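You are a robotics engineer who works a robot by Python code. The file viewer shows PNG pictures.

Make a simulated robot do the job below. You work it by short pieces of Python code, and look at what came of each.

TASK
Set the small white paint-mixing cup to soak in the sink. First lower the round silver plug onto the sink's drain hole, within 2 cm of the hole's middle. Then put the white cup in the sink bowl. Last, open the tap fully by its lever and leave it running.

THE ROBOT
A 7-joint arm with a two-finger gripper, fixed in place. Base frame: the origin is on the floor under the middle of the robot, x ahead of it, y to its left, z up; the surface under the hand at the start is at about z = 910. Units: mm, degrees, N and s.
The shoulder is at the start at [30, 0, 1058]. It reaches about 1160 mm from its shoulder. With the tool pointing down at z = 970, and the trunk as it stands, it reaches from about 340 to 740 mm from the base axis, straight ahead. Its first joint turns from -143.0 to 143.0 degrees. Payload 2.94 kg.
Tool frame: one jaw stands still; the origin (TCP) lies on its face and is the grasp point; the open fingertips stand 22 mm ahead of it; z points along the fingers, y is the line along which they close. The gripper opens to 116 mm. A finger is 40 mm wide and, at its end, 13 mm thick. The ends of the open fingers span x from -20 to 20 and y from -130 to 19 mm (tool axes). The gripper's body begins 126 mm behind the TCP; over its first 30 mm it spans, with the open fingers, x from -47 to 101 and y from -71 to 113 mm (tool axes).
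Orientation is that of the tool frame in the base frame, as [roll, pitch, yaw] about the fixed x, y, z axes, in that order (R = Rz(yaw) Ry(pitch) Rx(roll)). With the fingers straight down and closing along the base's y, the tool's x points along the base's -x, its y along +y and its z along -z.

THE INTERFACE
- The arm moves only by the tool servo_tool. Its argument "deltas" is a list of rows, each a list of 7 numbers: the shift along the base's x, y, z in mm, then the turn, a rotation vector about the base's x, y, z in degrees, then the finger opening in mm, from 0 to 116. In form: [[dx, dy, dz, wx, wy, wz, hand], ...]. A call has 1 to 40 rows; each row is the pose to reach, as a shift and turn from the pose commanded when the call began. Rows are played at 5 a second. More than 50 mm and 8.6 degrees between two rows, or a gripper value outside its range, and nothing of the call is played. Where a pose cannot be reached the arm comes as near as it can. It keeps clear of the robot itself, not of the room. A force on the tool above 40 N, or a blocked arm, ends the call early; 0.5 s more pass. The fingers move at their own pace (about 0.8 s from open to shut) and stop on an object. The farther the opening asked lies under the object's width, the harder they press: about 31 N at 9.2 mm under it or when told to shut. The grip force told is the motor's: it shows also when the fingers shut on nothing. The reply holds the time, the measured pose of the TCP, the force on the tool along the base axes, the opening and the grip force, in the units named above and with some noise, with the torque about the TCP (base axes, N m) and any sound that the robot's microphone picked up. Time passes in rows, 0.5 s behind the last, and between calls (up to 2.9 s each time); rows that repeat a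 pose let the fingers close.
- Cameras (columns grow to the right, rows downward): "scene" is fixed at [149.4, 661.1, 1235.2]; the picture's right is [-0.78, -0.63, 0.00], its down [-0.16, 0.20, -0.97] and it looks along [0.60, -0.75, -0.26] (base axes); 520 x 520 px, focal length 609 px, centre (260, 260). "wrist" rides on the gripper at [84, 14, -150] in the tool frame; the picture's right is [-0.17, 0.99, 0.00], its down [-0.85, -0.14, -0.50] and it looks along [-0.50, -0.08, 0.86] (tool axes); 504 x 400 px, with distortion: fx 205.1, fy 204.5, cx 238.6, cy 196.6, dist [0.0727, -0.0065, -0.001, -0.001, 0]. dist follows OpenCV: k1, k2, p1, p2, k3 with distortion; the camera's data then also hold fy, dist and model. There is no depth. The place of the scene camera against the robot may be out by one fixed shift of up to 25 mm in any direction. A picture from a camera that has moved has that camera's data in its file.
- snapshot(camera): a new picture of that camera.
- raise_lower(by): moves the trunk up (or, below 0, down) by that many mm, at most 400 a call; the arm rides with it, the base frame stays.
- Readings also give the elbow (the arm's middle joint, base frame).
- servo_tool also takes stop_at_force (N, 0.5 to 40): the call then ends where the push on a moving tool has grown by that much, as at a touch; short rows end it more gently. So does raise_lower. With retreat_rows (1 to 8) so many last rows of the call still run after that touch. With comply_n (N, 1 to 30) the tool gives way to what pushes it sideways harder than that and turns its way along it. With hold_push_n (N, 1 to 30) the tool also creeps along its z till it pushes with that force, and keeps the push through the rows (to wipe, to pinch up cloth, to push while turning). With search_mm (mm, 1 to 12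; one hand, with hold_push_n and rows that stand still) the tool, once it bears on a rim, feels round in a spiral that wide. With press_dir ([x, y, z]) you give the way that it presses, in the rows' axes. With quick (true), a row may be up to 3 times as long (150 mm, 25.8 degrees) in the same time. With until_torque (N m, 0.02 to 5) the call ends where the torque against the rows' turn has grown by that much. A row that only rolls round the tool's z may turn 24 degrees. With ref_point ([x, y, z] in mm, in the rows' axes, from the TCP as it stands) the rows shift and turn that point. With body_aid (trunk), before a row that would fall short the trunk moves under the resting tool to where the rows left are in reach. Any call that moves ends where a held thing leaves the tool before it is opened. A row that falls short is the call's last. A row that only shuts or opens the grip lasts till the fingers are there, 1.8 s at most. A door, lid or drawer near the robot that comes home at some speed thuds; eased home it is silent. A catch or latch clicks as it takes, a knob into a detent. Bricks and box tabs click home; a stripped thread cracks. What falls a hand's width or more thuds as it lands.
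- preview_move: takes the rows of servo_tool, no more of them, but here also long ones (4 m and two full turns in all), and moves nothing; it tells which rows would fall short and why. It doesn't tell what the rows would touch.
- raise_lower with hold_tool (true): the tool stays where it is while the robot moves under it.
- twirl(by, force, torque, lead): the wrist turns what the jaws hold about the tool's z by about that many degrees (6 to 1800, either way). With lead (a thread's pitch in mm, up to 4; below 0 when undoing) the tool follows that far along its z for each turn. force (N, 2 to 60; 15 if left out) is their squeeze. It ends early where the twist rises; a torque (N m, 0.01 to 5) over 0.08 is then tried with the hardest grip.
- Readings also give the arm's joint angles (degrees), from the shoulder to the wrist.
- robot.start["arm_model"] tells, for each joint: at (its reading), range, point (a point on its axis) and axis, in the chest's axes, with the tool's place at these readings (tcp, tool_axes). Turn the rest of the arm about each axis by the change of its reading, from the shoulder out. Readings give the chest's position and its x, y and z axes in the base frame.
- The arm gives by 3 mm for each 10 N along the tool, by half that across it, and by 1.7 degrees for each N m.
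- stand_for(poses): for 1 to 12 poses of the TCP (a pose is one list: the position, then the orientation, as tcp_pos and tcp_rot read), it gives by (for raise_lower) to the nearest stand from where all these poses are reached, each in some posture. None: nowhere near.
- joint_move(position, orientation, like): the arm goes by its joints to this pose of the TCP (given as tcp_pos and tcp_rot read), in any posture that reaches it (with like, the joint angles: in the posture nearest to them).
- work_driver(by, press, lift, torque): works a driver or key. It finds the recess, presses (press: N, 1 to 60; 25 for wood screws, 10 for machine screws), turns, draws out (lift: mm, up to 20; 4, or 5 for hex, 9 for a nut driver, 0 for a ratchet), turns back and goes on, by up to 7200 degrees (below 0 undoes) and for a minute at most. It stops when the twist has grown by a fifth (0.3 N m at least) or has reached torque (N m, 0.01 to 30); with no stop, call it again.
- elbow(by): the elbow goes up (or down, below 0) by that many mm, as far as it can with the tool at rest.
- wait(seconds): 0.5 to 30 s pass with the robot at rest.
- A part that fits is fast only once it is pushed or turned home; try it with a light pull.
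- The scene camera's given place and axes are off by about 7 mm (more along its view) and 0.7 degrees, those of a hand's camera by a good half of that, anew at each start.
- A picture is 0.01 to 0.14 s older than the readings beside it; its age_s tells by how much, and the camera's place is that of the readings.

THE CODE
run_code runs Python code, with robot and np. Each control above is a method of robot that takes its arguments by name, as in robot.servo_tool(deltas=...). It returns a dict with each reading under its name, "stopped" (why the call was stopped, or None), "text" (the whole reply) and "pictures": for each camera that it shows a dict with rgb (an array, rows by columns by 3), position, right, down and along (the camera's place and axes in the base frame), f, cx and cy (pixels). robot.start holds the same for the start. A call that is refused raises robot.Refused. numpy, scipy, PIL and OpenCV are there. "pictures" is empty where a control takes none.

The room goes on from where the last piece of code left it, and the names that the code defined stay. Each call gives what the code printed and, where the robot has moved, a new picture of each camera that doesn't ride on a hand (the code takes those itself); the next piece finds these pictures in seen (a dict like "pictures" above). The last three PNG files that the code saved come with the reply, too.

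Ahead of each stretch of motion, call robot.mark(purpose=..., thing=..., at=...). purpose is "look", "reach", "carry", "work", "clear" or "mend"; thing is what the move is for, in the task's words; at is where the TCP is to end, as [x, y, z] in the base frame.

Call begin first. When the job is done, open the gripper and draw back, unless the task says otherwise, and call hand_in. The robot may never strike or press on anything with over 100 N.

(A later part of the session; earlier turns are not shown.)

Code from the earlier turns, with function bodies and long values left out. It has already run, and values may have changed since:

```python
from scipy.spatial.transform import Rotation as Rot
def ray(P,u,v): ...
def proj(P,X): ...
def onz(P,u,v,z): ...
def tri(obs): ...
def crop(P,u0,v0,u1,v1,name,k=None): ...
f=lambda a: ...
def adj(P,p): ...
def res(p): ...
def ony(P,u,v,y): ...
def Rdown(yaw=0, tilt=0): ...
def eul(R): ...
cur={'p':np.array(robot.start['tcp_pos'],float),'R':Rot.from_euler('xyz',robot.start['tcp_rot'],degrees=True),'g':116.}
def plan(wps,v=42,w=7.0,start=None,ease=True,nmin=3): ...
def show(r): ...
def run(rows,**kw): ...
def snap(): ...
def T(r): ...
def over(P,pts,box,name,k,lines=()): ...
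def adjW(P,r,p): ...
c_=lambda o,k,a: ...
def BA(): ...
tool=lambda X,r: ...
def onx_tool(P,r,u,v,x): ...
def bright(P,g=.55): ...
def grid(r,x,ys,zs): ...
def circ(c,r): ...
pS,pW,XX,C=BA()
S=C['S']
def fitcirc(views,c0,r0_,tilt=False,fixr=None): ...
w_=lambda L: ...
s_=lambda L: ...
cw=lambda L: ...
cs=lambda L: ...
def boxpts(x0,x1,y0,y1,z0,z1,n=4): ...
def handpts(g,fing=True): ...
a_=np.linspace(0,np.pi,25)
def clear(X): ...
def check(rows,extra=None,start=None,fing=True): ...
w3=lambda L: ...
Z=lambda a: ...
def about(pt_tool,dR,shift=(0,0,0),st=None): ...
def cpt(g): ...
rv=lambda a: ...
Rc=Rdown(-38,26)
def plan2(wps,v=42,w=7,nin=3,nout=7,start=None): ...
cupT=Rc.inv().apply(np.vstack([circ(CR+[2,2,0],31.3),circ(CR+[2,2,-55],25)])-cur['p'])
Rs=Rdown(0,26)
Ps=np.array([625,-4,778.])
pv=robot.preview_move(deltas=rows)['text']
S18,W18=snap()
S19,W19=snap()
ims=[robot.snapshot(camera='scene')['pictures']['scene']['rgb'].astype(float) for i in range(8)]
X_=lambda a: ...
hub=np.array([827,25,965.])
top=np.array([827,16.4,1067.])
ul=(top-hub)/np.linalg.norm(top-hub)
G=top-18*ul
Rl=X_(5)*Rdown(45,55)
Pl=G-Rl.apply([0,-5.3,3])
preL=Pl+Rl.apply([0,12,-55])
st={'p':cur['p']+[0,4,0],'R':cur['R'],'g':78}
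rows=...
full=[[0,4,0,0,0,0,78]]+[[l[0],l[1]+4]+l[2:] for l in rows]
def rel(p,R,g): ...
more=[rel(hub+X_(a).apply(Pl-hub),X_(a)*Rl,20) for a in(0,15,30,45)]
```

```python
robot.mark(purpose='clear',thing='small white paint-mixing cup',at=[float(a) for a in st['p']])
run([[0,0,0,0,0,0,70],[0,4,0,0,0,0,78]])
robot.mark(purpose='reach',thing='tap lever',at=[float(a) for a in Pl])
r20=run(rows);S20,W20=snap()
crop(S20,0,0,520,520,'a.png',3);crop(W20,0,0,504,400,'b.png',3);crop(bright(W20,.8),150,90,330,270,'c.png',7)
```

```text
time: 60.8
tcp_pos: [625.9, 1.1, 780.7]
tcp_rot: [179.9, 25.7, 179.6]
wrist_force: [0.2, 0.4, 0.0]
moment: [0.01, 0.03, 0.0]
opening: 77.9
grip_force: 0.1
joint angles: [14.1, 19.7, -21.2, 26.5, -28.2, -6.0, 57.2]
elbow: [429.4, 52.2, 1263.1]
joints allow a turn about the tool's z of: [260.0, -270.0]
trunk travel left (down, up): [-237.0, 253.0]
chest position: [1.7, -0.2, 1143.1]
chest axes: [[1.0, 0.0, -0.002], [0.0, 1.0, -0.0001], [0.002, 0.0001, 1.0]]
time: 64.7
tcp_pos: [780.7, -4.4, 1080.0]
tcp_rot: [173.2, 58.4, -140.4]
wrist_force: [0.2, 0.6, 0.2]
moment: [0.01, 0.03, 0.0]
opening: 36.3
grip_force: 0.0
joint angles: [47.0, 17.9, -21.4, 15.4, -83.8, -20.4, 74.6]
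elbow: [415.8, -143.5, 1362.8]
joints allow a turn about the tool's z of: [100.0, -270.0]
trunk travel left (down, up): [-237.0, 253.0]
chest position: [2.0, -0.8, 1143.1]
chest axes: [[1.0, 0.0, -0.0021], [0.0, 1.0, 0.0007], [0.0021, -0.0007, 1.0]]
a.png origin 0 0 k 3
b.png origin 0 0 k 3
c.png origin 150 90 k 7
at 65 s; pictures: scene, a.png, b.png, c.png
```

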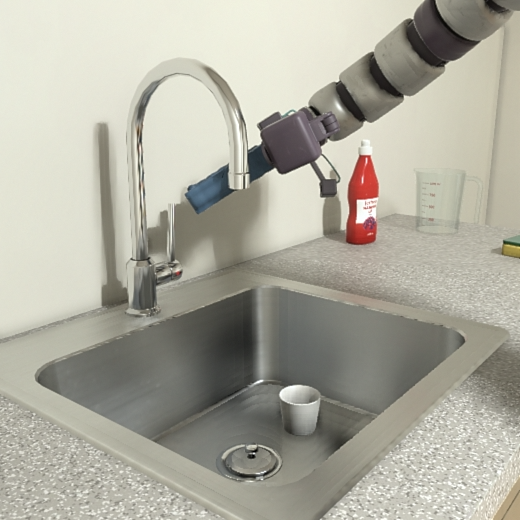

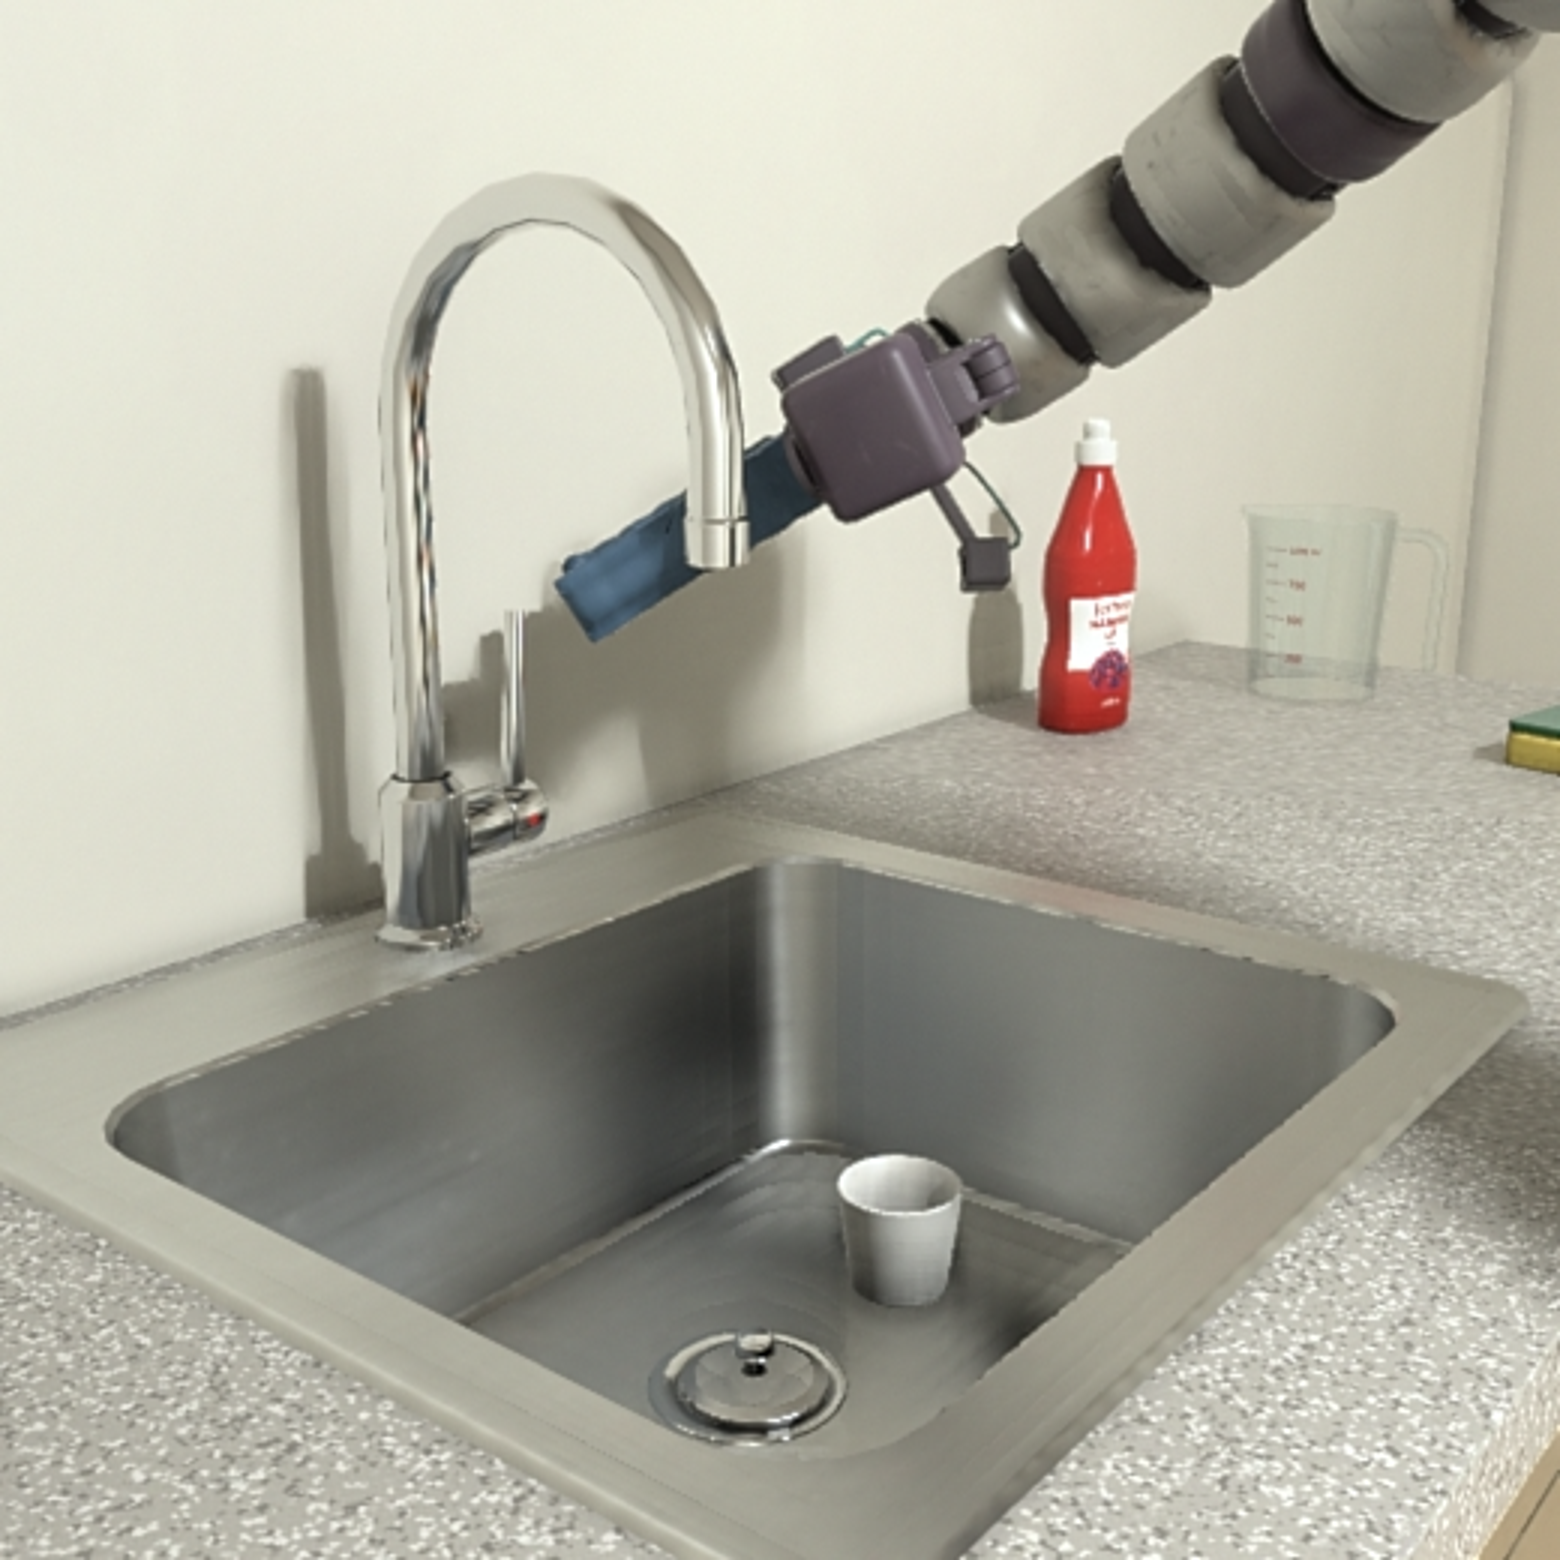

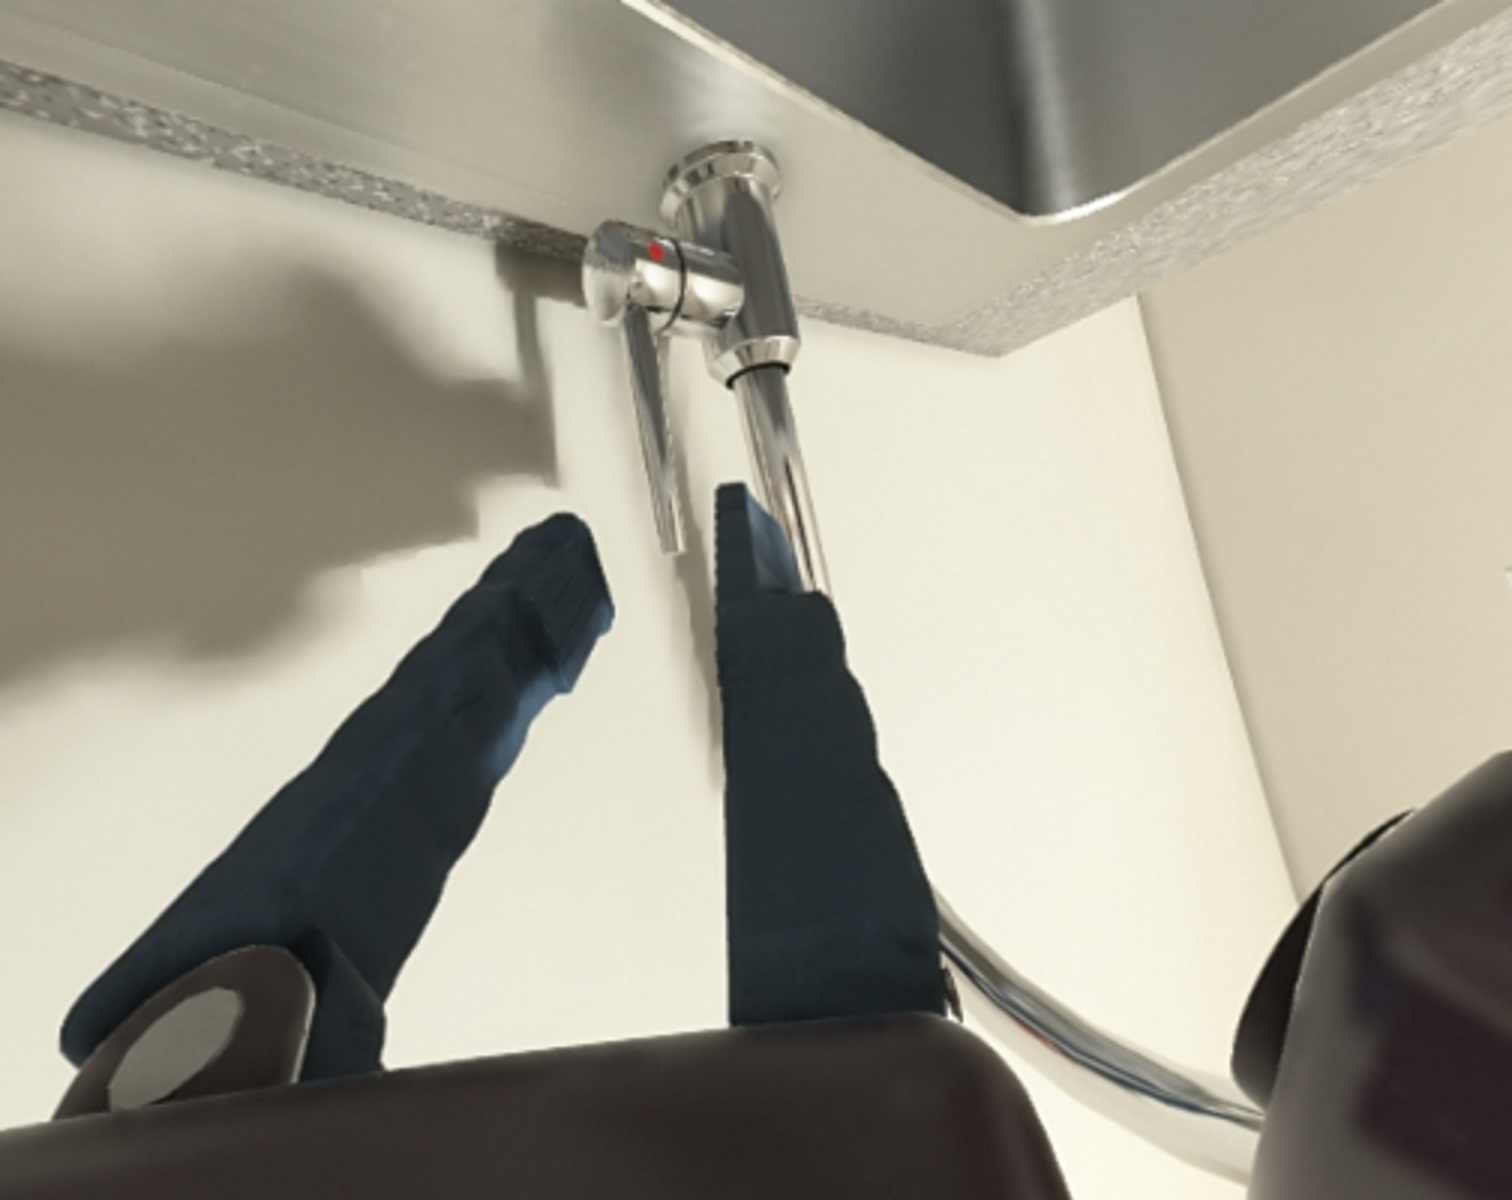

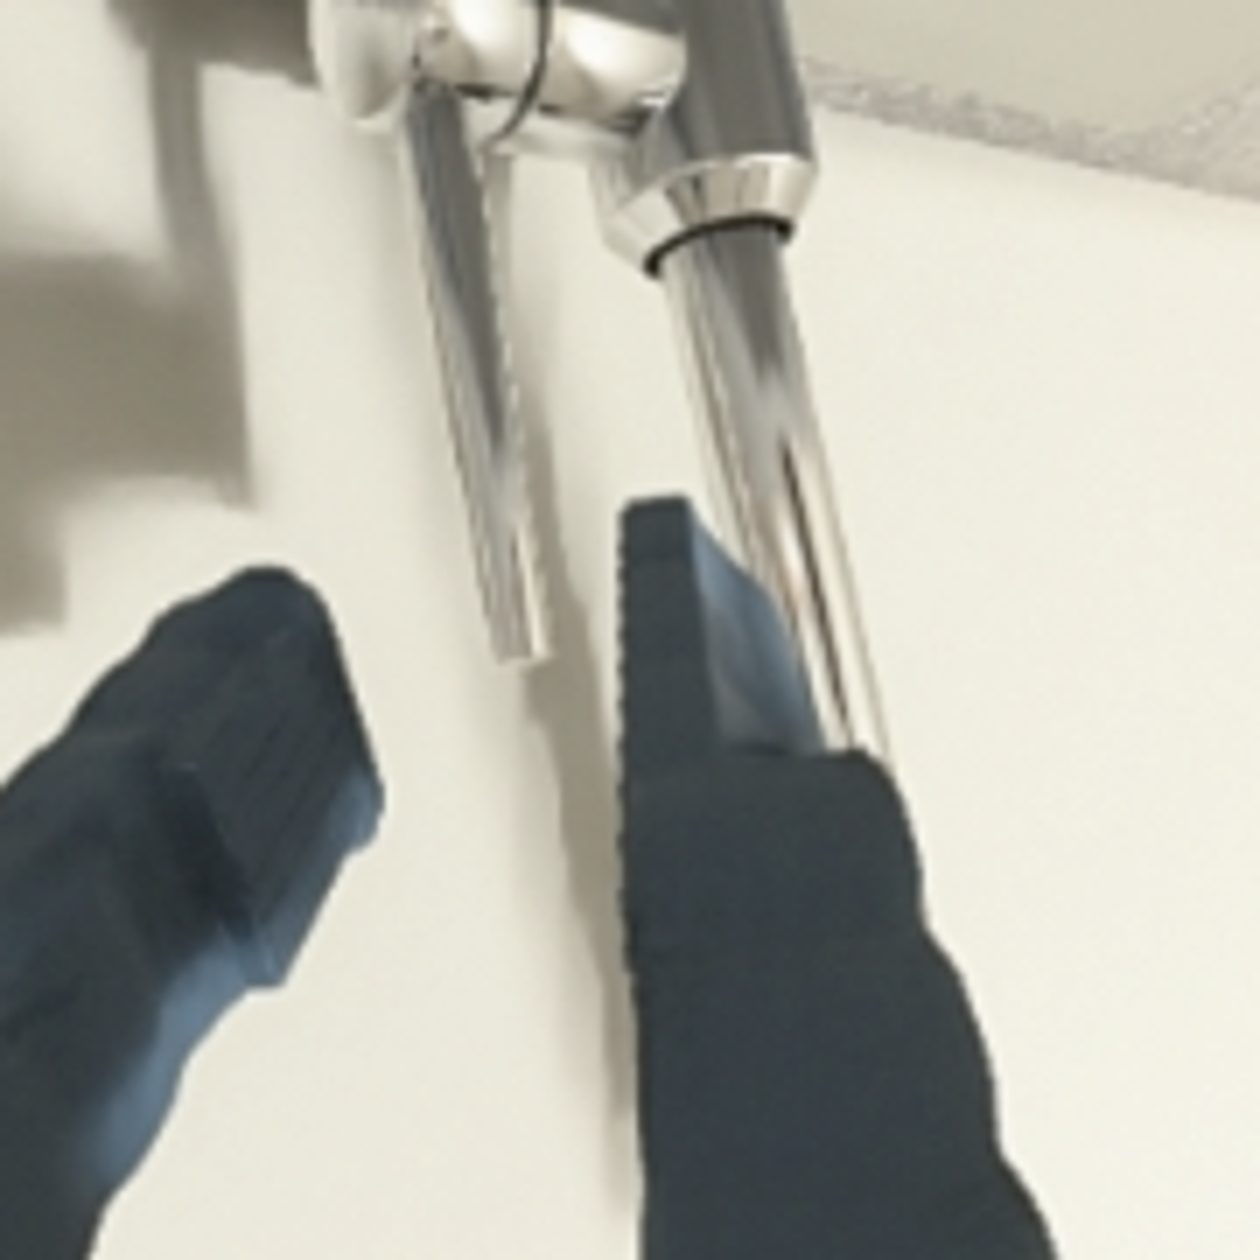

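```python
Wc=adjW(W20,r20,pW)
s10=lambda u,v:(S,c_(120,10,u),c_(195,10,v));w7=lambda u,v:(Wc,c_(150,7,u),c_(90,7,v))
print('top',tri([s10(516,83),w7(526,660)]))
print('rod foot',tri([s10(511,665),w7(432,95)]))
print('red',tri([s10(579,782),(Wc,f(656),f(250))]))
print('collar',tri([s10(204,630),w7(719,250)]))
crop(Wc,185,40,285,140,'c.png',12)
```

```text
top (array([ 826.5,   16.9, 1066.7]), [1.0, 1.0])
rod foot (array([826.2,  22.1, 975.8]), [1.6, 1.6])
red (array([810. ,  24.4, 961.2]), [0.7, 0.7])
collar (array([827.1,  82.3, 994.3]), [0.9, 0.9])
c.png origin 185 40 k 12
at 65 s; pictures: c.png
```

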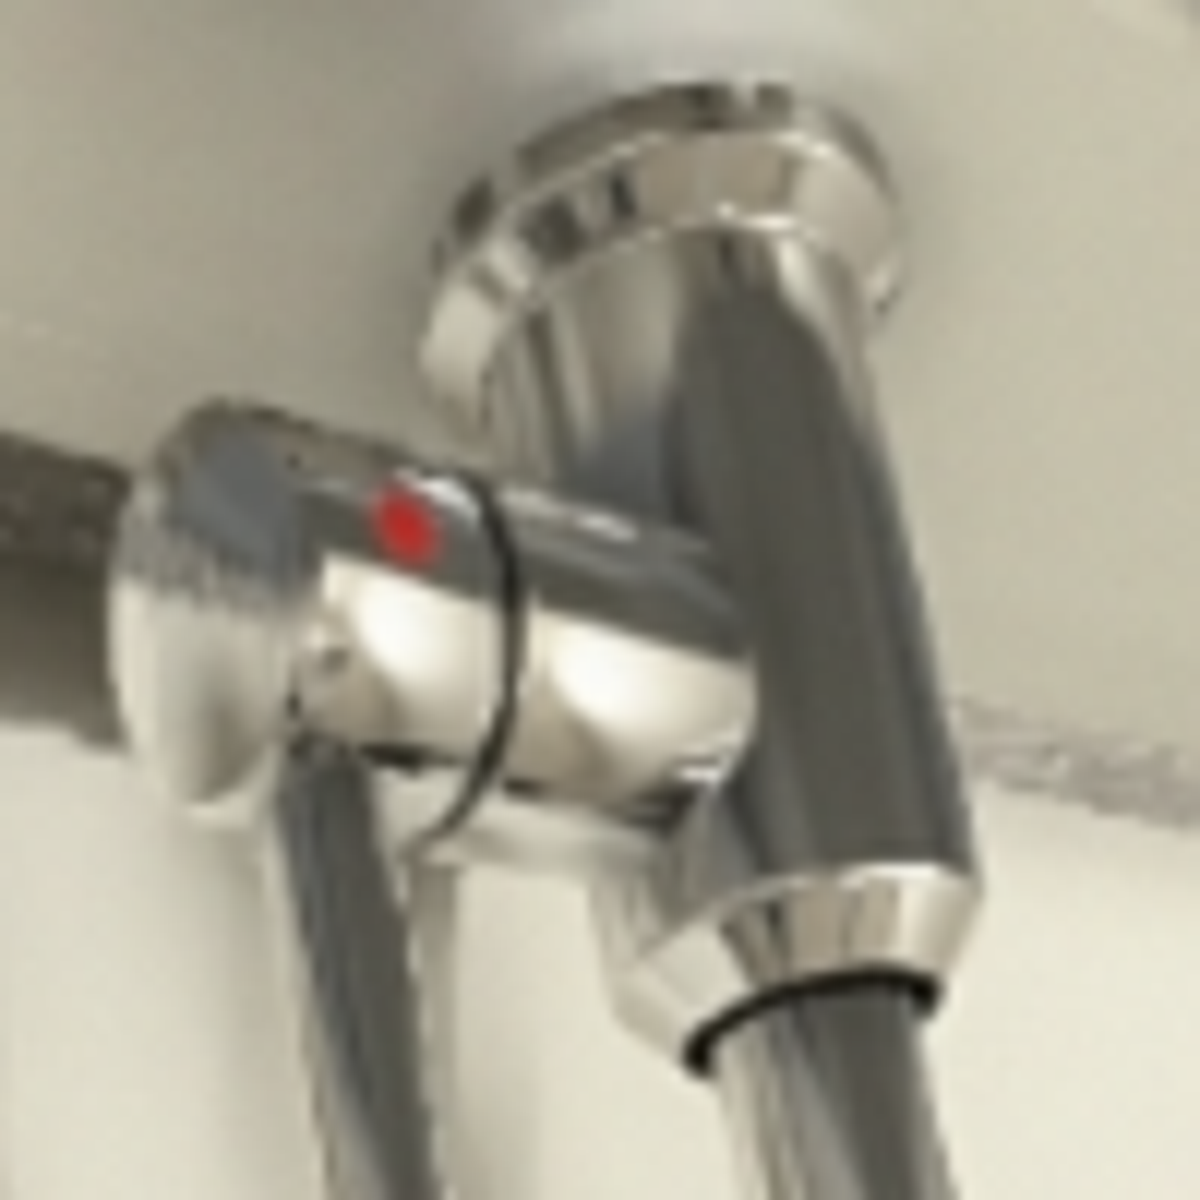

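```python
cur['p']=np.array(r20['tcp_pos'],float)
hub=np.array([826.5,23.5,961.5]);top=np.array([826.5,16.9,1066.7]);ul=(top-hub)/np.linalg.norm(top-hub)
G=top-18*ul
Pl=G-Rl.apply([0,-5,2.5]);print(Pl)
rows=plan2([(Pl+Rl.apply([0,6,-12]),Rl,30),(Pl,Rl,24)],v=20,nin=2,nout=3)
robot.mark(purpose='reach',thing='tap lever',at=[float(a) for a in Pl])
r21=run(rows+[rows[-1][:6]+[3]]);S21,W21=snap()
crop(bright(W21,.6),150,90,330,270,'c.png',7);crop(bright(S21,.8),110,150,270,330,'b.png',6)
```

```text
[ 821.5   20.  1050.3]
time: 66.5
tcp_pos: [821.7, 19.4, 1050.0]
tcp_rot: [173.9, 58.4, -139.8]
wrist_force: [1.8, -0.5, 0.5]
moment: [-0.19, -0.3, 0.01]
opening: 11.1
grip_force: 24.6
joint angles: [44.9, 21.5, -20.7, 12.0, -91.9, -18.0, 81.3]
elbow: [445.4, -142.8, 1324.8]
joints allow a turn about the tool's z of: [90.0, -300.0]
trunk travel left (down, up): [-237.0, 253.0]
chest position: [2.4, -1.0, 1143.1]
chest axes: [[1.0, -0.0001, -0.0024], [0.0001, 1.0, 0.0009], [0.0024, -0.0009, 1.0]]
c.png origin 150 90 k 7
b.png origin 110 150 k 6
at 67 s; pictures: scene, c.png, b.png
```

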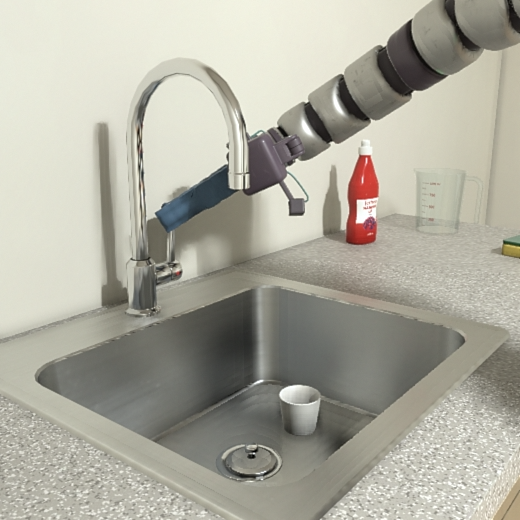

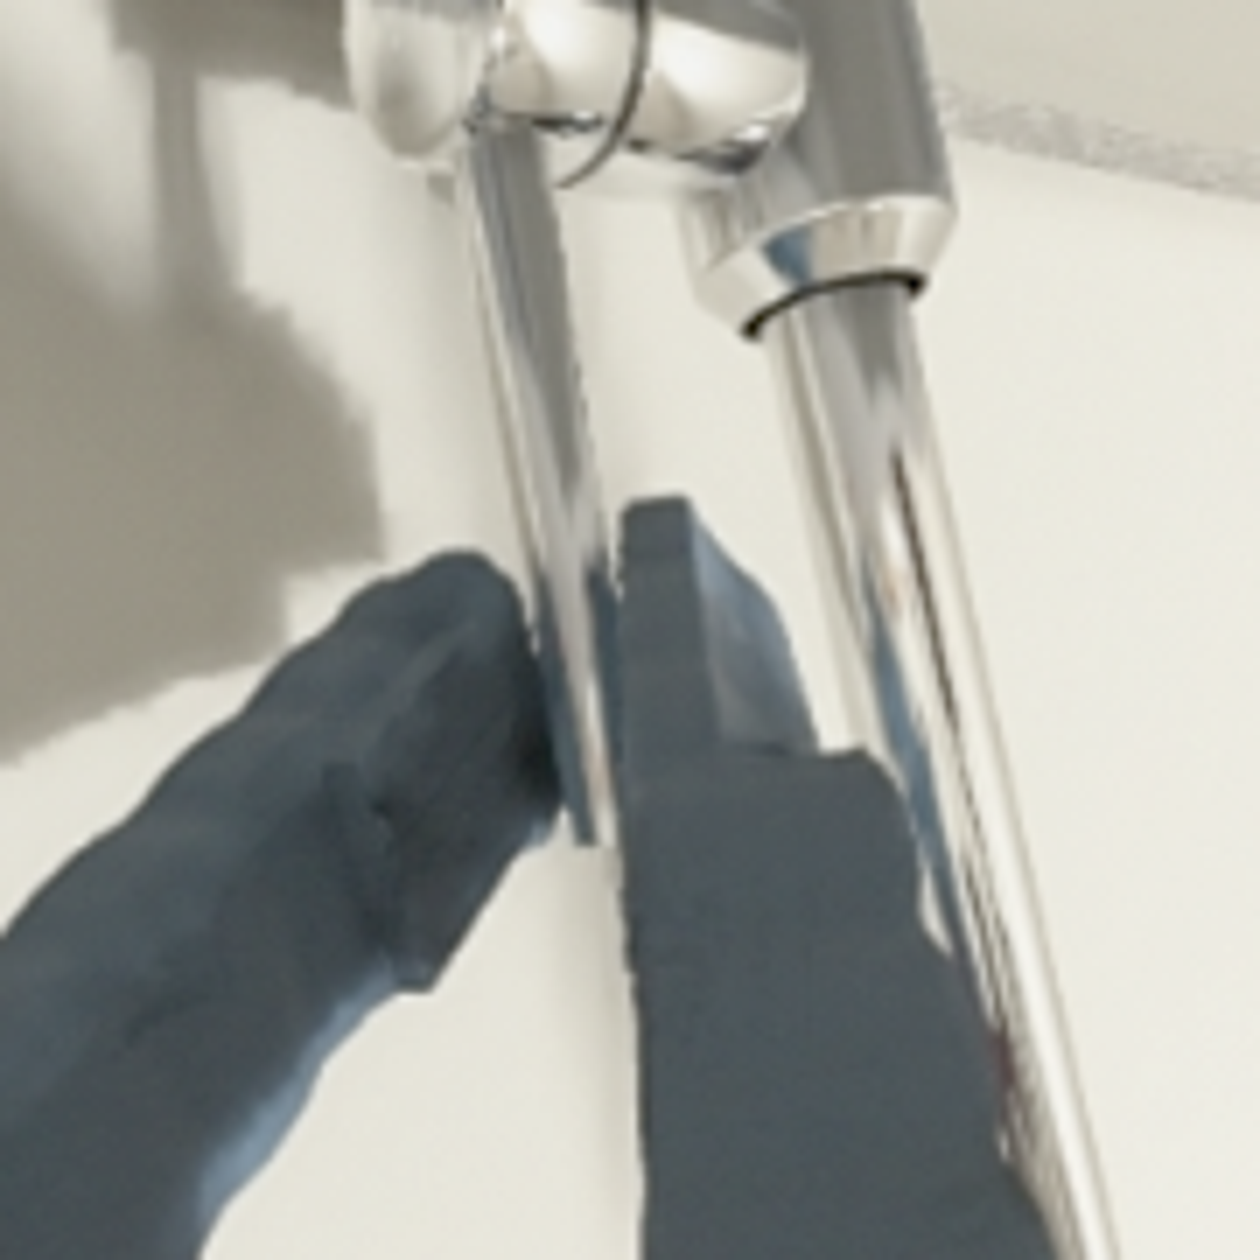

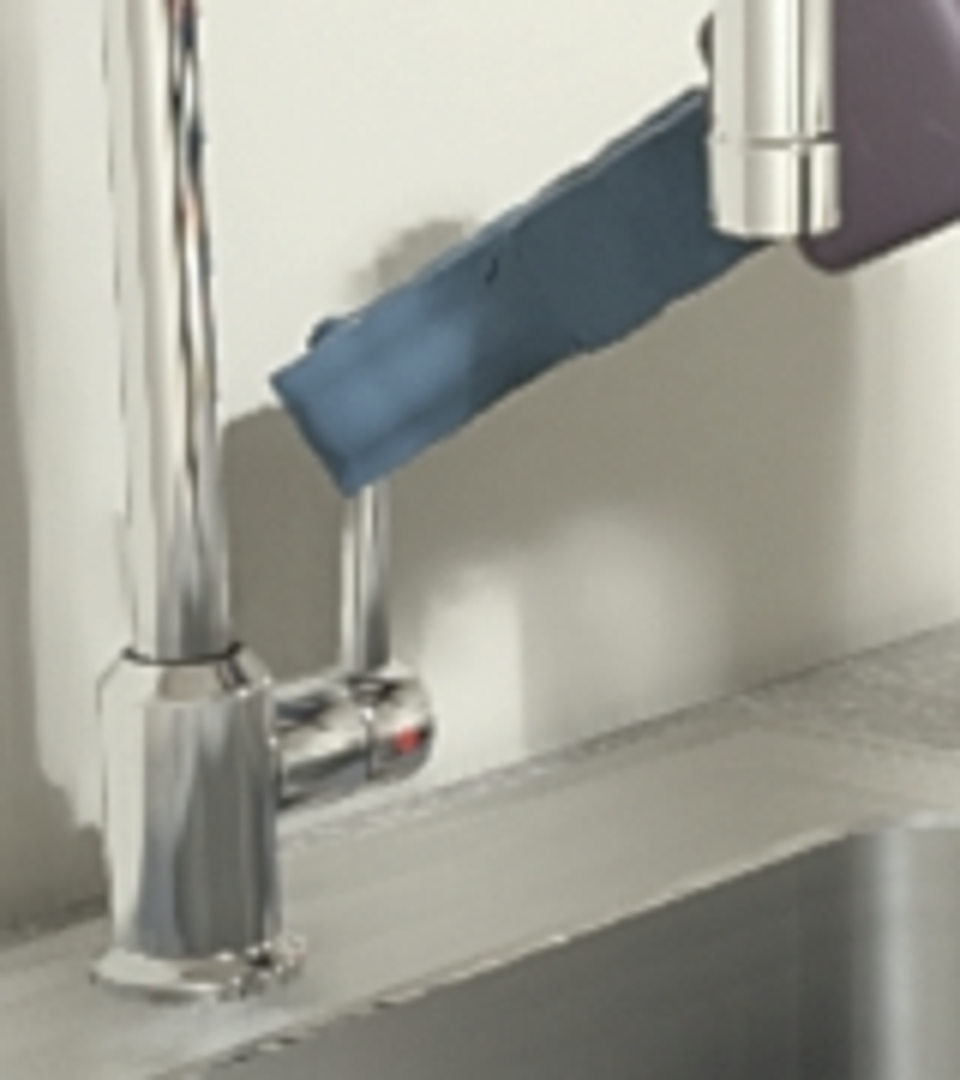

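```python
def arc(piv,axis,angs,g):
    out=[]
    for a in angs:
        dR=Rot.from_rotvec(np.array(axis,float)*a,degrees=True)
        out.append(list(map(float,np.r_[piv+dR.apply(cur['p']-piv)-cur['p'],np.array(axis)*a,g])))
    return out
piv=np.array([826.5,30,961.5])
rows=arc(piv,[1,0,0],np.arange(2,15,2),3)
robot.mark(purpose='work',thing='tap lever',at=[float(a) for a in cur['p']+rows[-1][:3]])
r22=run(rows,stop_at_force=9);S22,W22=snap()
crop(bright(W22,.6),150,50,350,250,'c.png',6);crop(bright(S22,.8),110,150,270,330,'b.png',6)
```

```text
time: 67.7
tcp_pos: [821.4, 18.9, 1050.3]
tcp_rot: [173.7, 60.1, -140.2]
wrist_force: [0.4, 1.8, 2.3]
moment: [-0.58, -0.37, -0.09]
opening: 11.1
grip_force: 26.4
joint angles: [45.7, 21.6, -21.1, 12.1, -89.1, -18.1, 78.8]
elbow: [444.8, -148.1, 1316.6]
joints allow a turn about the tool's z of: [100.0, -300.0]
trunk travel left (down, up): [-237.0, 253.0]
chest position: [2.0, -0.6, 1143.1]
chest axes: [[1.0, -0.0004, -0.0021], [0.0004, 1.0, 0.0004], [0.0021, -0.0004, 1.0]]
stopped in row 4: the force on the tool changed by as much as was asked; the commanded pose now lies on the row's line, as far along as the tool got
c.png origin 150 50 k 6
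b.png origin 110 150 k 6
at 68 s; pictures: scene, c.png, b.png
```

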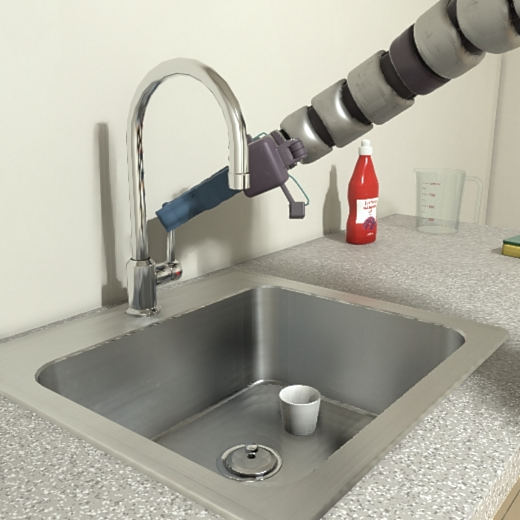

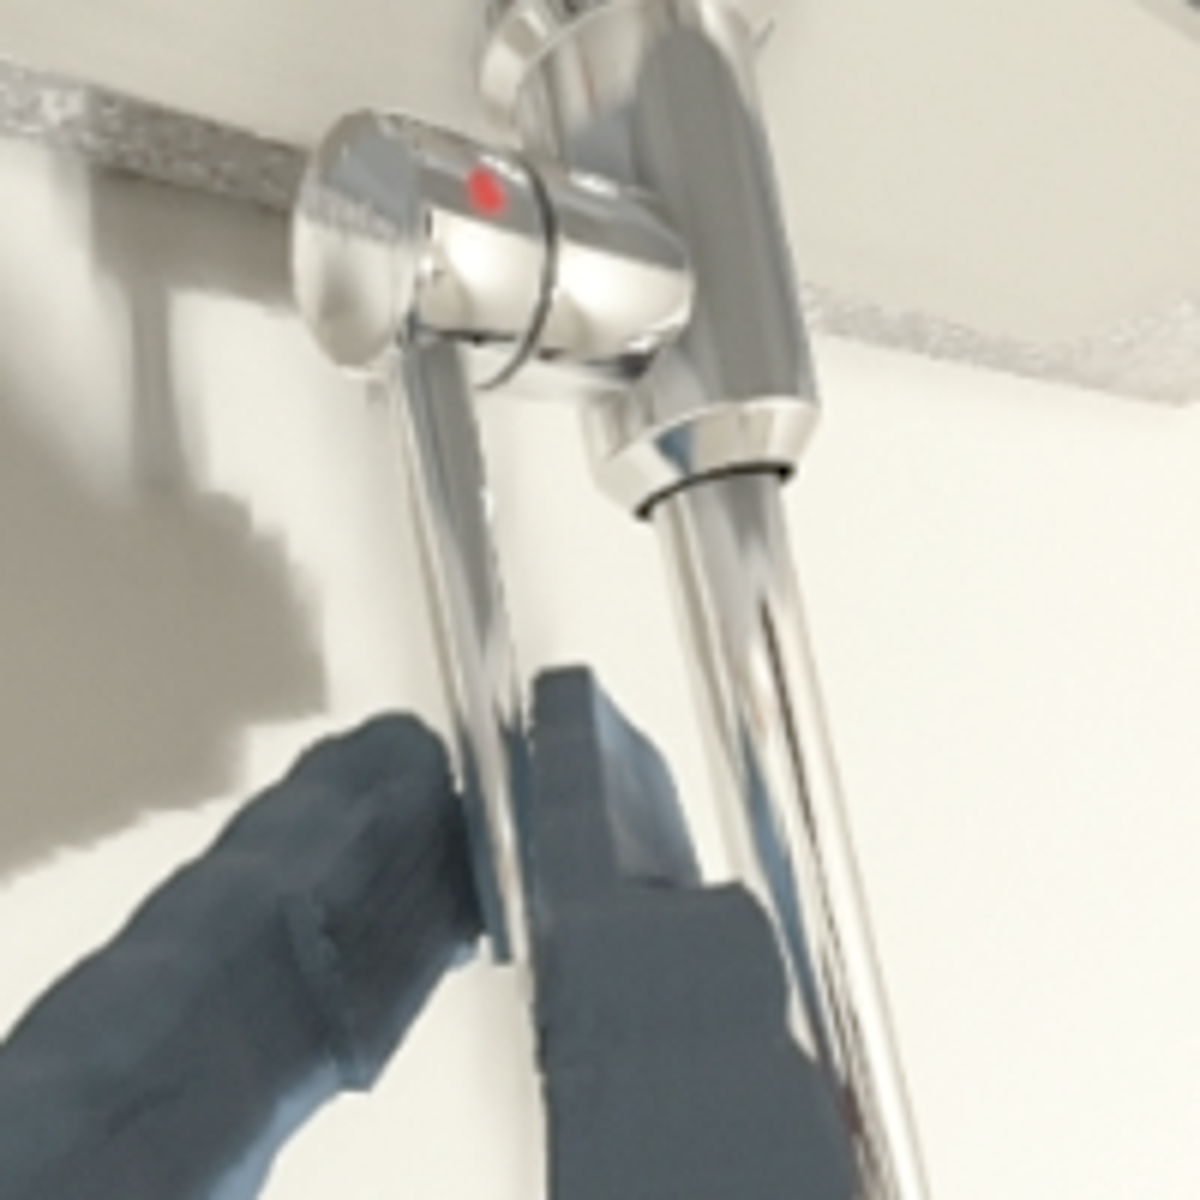

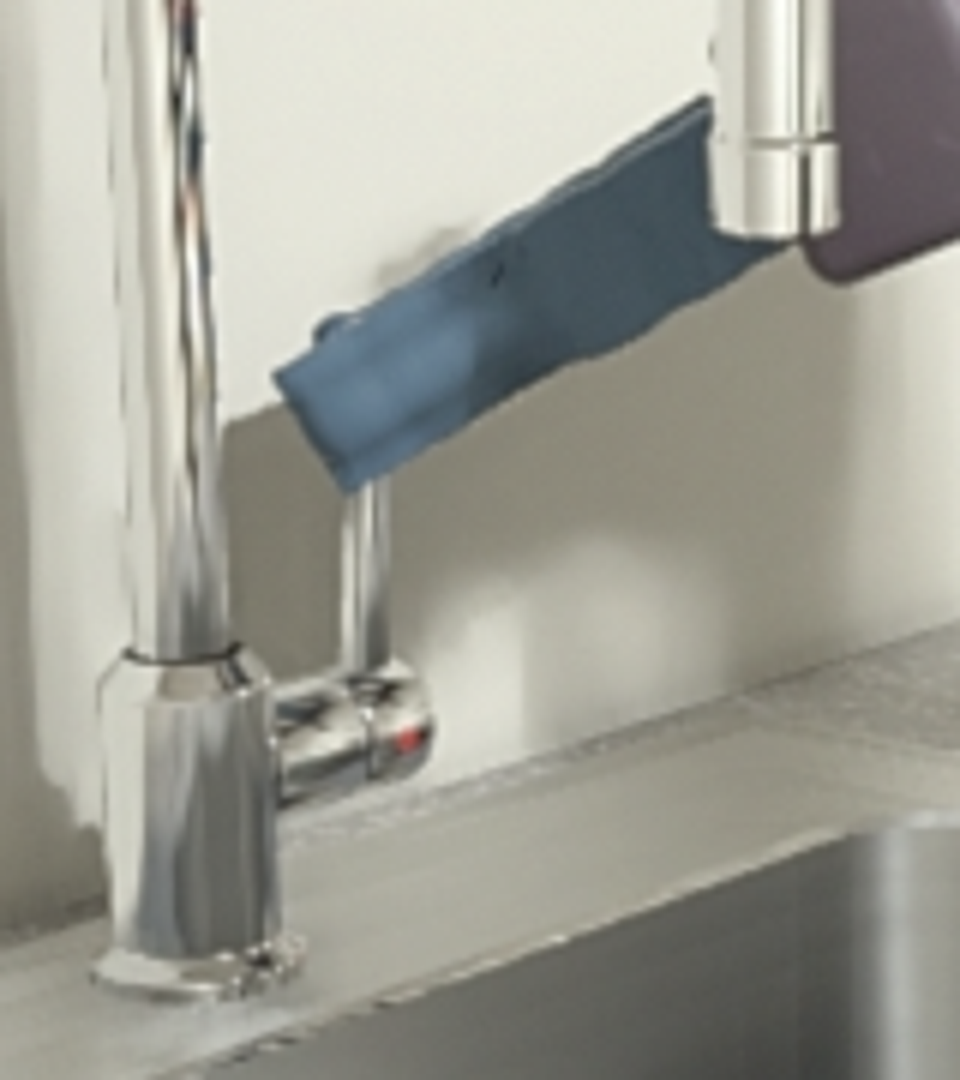

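```python
Y_=lambda a:Rot.from_euler('y',a,degrees=True)
rows=[]
for a in np.arange(2.5,21,2.5):
    dR=Y_(-a)*X_(-3.5*min(1,a/5))
    rows.append(list(map(float,np.r_[hub+Y_(-a).apply(cur['p']-hub)-cur['p']+[0,.6,0],dR.as_rotvec(degrees=True),3])))
check(rows)
pv=robot.preview_move(deltas=rows)['text'];print(pv);assert 'every row' in pv
robot.mark(purpose='work',thing='tap lever',at=[float(a) for a in cur['p']+rows[-1][:3]])
r23=run(rows,stop_at_force=10);S23,W23=snap()
crop(bright(W23,.6),150,50,350,250,'c.png',6);crop(bright(S23,.8),110,150,270,330,'b.png',6)
```

```text
tap 17 [17, 17, 18, 19, 20, 19, 21, 26]
bottle 307 
wall 35 [35, 39, 44, 48, 53, 57, 62, 67]
counter 90 
every row is in reach
time: 69.7
tcp_pos: [791.1, 19.0, 1044.4]
tcp_rot: [-145.9, 68.9, -103.8]
wrist_force: [5.4, 0.6, -0.2]
moment: [0.3, 0.17, 0.12]
opening: 10.8
grip_force: 26.7
joint angles: [50.6, 18.9, -29.0, 18.6, -45.9, -21.6, 33.7]
elbow: [415.4, -117.3, 1298.4]
joints allow a turn about the tool's z of: [150.0, -210.0]
trunk travel left (down, up): [-237.0, 253.0]
chest position: [2.2, -1.1, 1144.4]
chest axes: [[1.0, -0.0003, -0.0026], [0.0003, 1.0, 0.0006], [0.0026, -0.0006, 1.0]]
c.png origin 150 50 k 6
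b.png origin 110 150 k 6
at 70 s; pictures: scene, c.png, b.png
```

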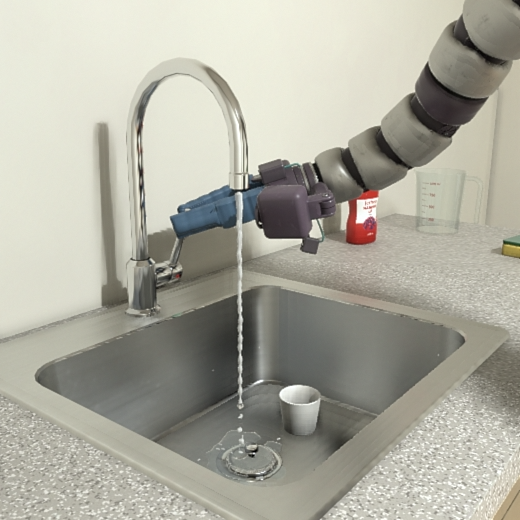

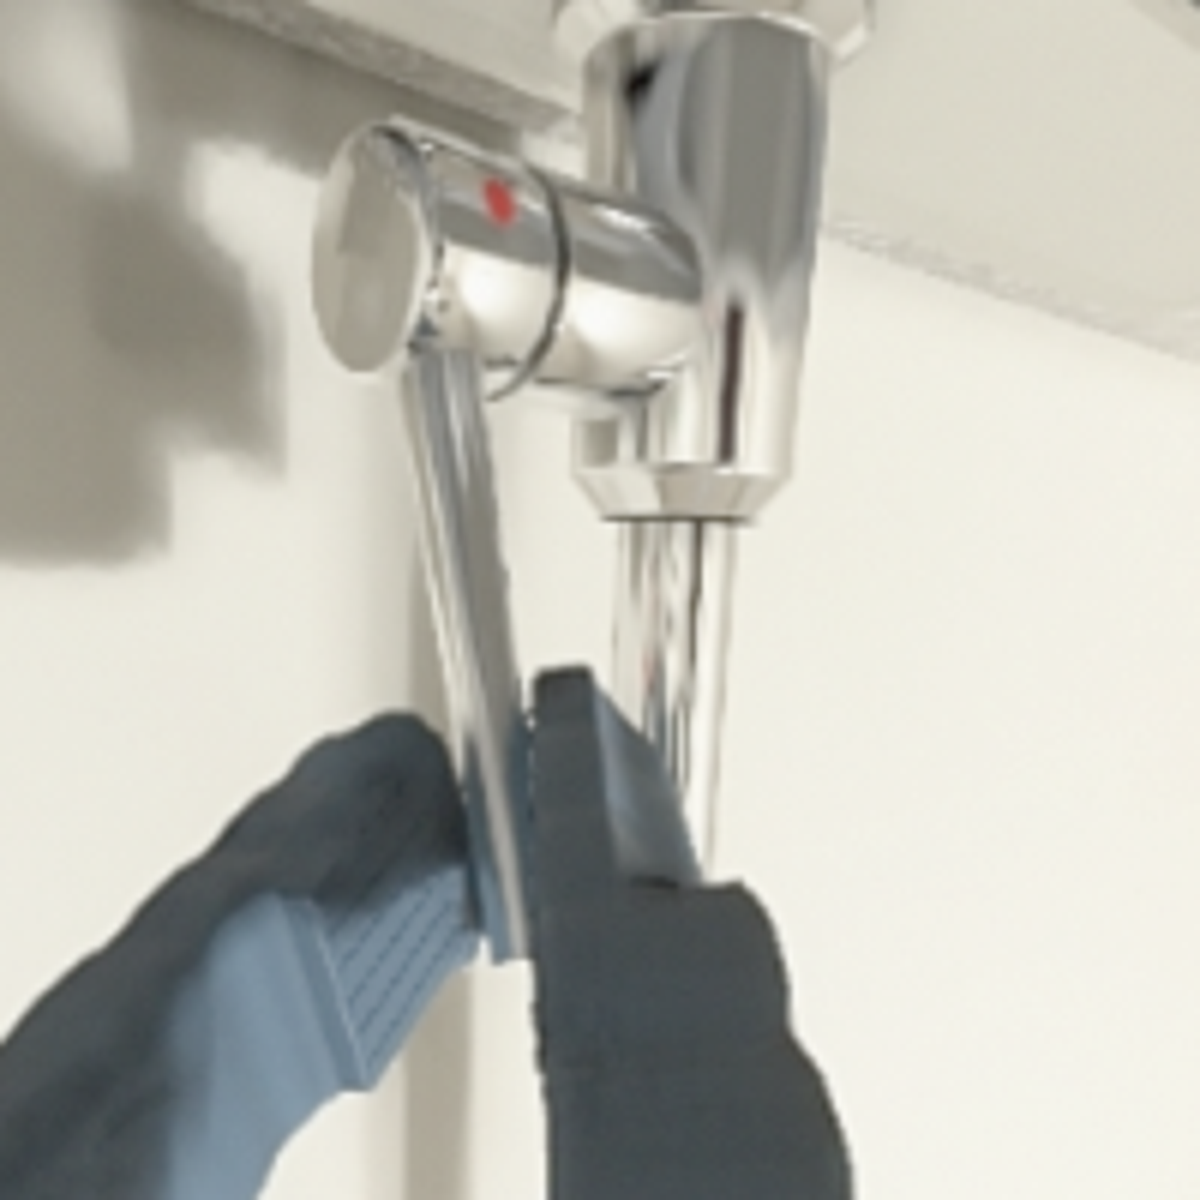

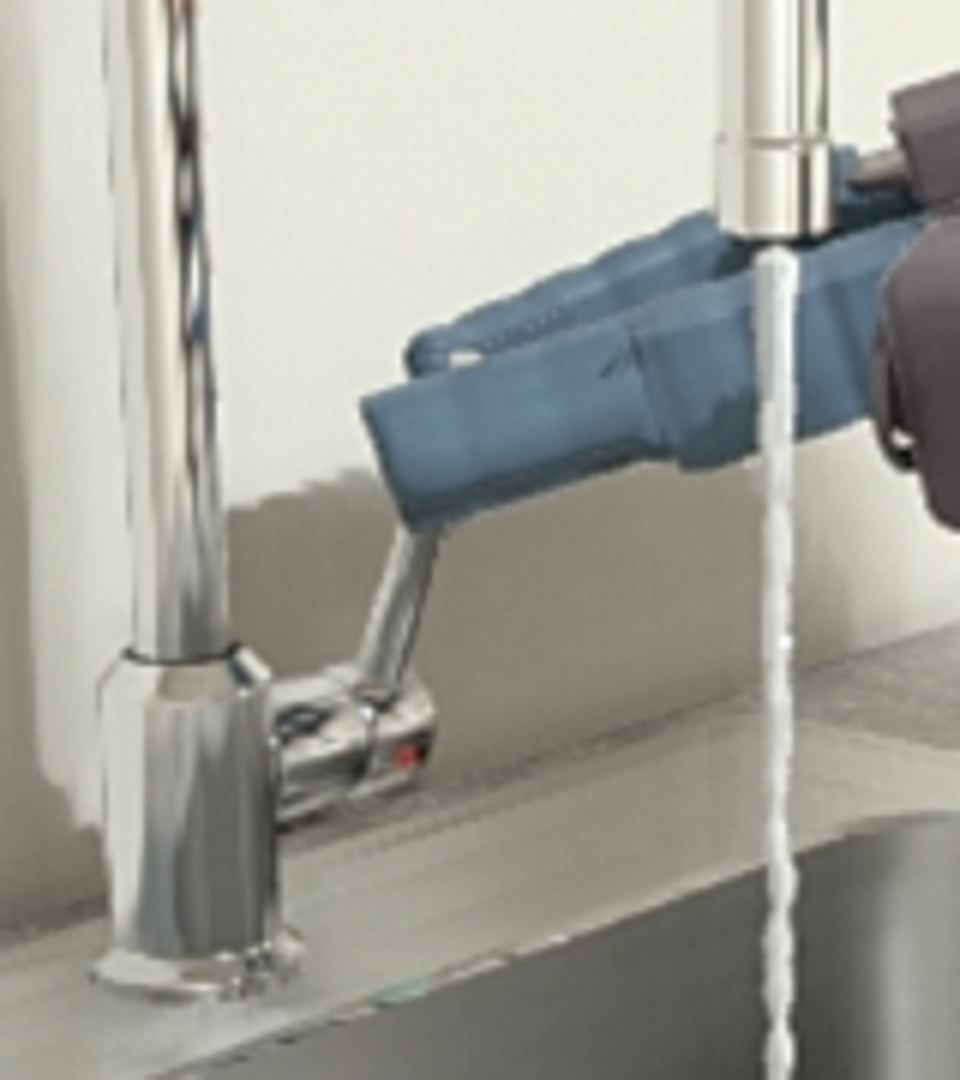

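```python
Gt=np.array([0,-5,2.5])
def lev(a,phi,st=None):
    st=st or cur
    g0=st['p']+st['R'].apply(Gt)
    R=Y_(-a)*st['R']*Y_(phi);p=hub+Y_(-a).apply(g0-hub)-R.apply(Gt)
    return list(map(float,np.r_[p-st['p'],(R*st['R'].inv()).as_rotvec(degrees=True),3]))
for a in (0,10,20,25,30,40,50,60,70):
    o=[]
    for phi in (0,-10,-20,-30,-40):
        l=lev(a,phi);R=Rot.from_rotvec(l[3:6],degrees=True)*cur['R'];X=cur['p']+l[:3]+R.apply(handpts(11))
        d=clear(X);o.append((phi,int(d['counter']),int(np.linalg.norm(X[:,:2]-[636,82],axis=1).min()),round(R.apply([0,0,1])[2],2)))
    print(a+20,[tuple(map(float,x)) for x in o])
for k in (0,.3,.5):
    print(k,robot.preview_move(deltas=[lev(a,-k*a) for a in np.arange(5,71,5)])['text'])
```

```text
20 [(0.0, 90.0, 36.0, -0.3), (-10.0, 62.0, 49.0, -0.13), (-20.0, 42.0, 60.0, 0.04), (-30.0, 12.0, 65.0, 0.2), (-40.0, -31.0, 62.0, 0.37)]
30 [(0.0, 64.0, 46.0, -0.17), (-10.0, 40.0, 57.0, -0.0), (-20.0, 17.0, 65.0, 0.16), (-30.0, -26.0, 65.0, 0.32), (-40.0, -66.0, 63.0, 0.47)]
40 [(0.0, 39.0, 56.0, -0.03), (-10.0, 17.0, 63.0, 0.13), (-20.0, -24.0, 65.0, 0.28), (-30.0, -63.0, 65.0, 0.42), (-40.0, -96.0, 65.0, 0.55)]
45 [(0.0, 30.0, 60.0, 0.04), (-10.0, -5.0, 63.0, 0.19), (-20.0, -45.0, 65.0, 0.34), (-30.0, -80.0, 65.0, 0.47), (-40.0, -111.0, 65.0, 0.59)]
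50 [(0.0, 11.0, 60.0, 0.11), (-10.0, -28.0, 62.0, 0.25), (-20.0, -65.0, 63.0, 0.39), (-30.0, -98.0, 64.0, 0.51), (-40.0, -126.0, 66.0, 0.62)]
60 [(0.0, -37.0, 56.0, 0.25), (-10.0, -74.0, 58.0, 0.37), (-20.0, -105.0, 61.0, 0.49), (-30.0, -130.0, 64.0, 0.59), (-40.0, -150.0, 68.0, 0.67)]
70 [(0.0, -84.0, 50.0, 0.37), (-10.0, -117.0, 54.0, 0.48), (-20.0, -140.0, 59.0, 0.57), (-30.0, -158.0, 63.0, 0.65), (-40.0, -172.0, 70.0, 0.7)]
80 [(0.0, -127.0, 43.0, 0.49), (-10.0, -154.0, 48.0, 0.57), (-20.0, -172.0, 56.0, 0.64), (-30.0, -183.0, 67.0, 0.69), (-40.0, -189.0, 80.0, 0.71)]
90 [(0.0, -164.0, 34.0, 0.59), (-10.0, -185.0, 47.0, 0.65), (-20.0, -198.0, 63.0, 0.69), (-30.0, -202.0, 80.0, 0.7), (-40.0, -201.0, 89.0, 0.7)]
0 would fall short: row 14 (row 14: joint 2, 6 at its end (1 is at the shoulder); short by 9.0 mm and 5.0 degrees; the last pose is in reach with the trunk moved by -50.0 mm; with body_aid the robot looks for a place from which the rows are in reach)
0.3 would fall short: row 11, 12, 13, 14 (row 11: joint 2, 6 at its end (1 is at the shoulder); short by 10.0 mm and 6.0 degrees; the last pose is in reach with the trunk moved by -200.0 mm; with body_aid the robot looks for a place from which the rows are in reach)
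0.5 would fall short: row 9, 10, 11, 12, 13, 14 (row 9: joint 2 at its end (1 is at the shoulder); short by 5.0 mm and 3.0 degrees; no clear posture reaches the last pose from here; with body_aid the robot looks for a place from which the rows are in reach)
at 73 s; pictures: scene
```

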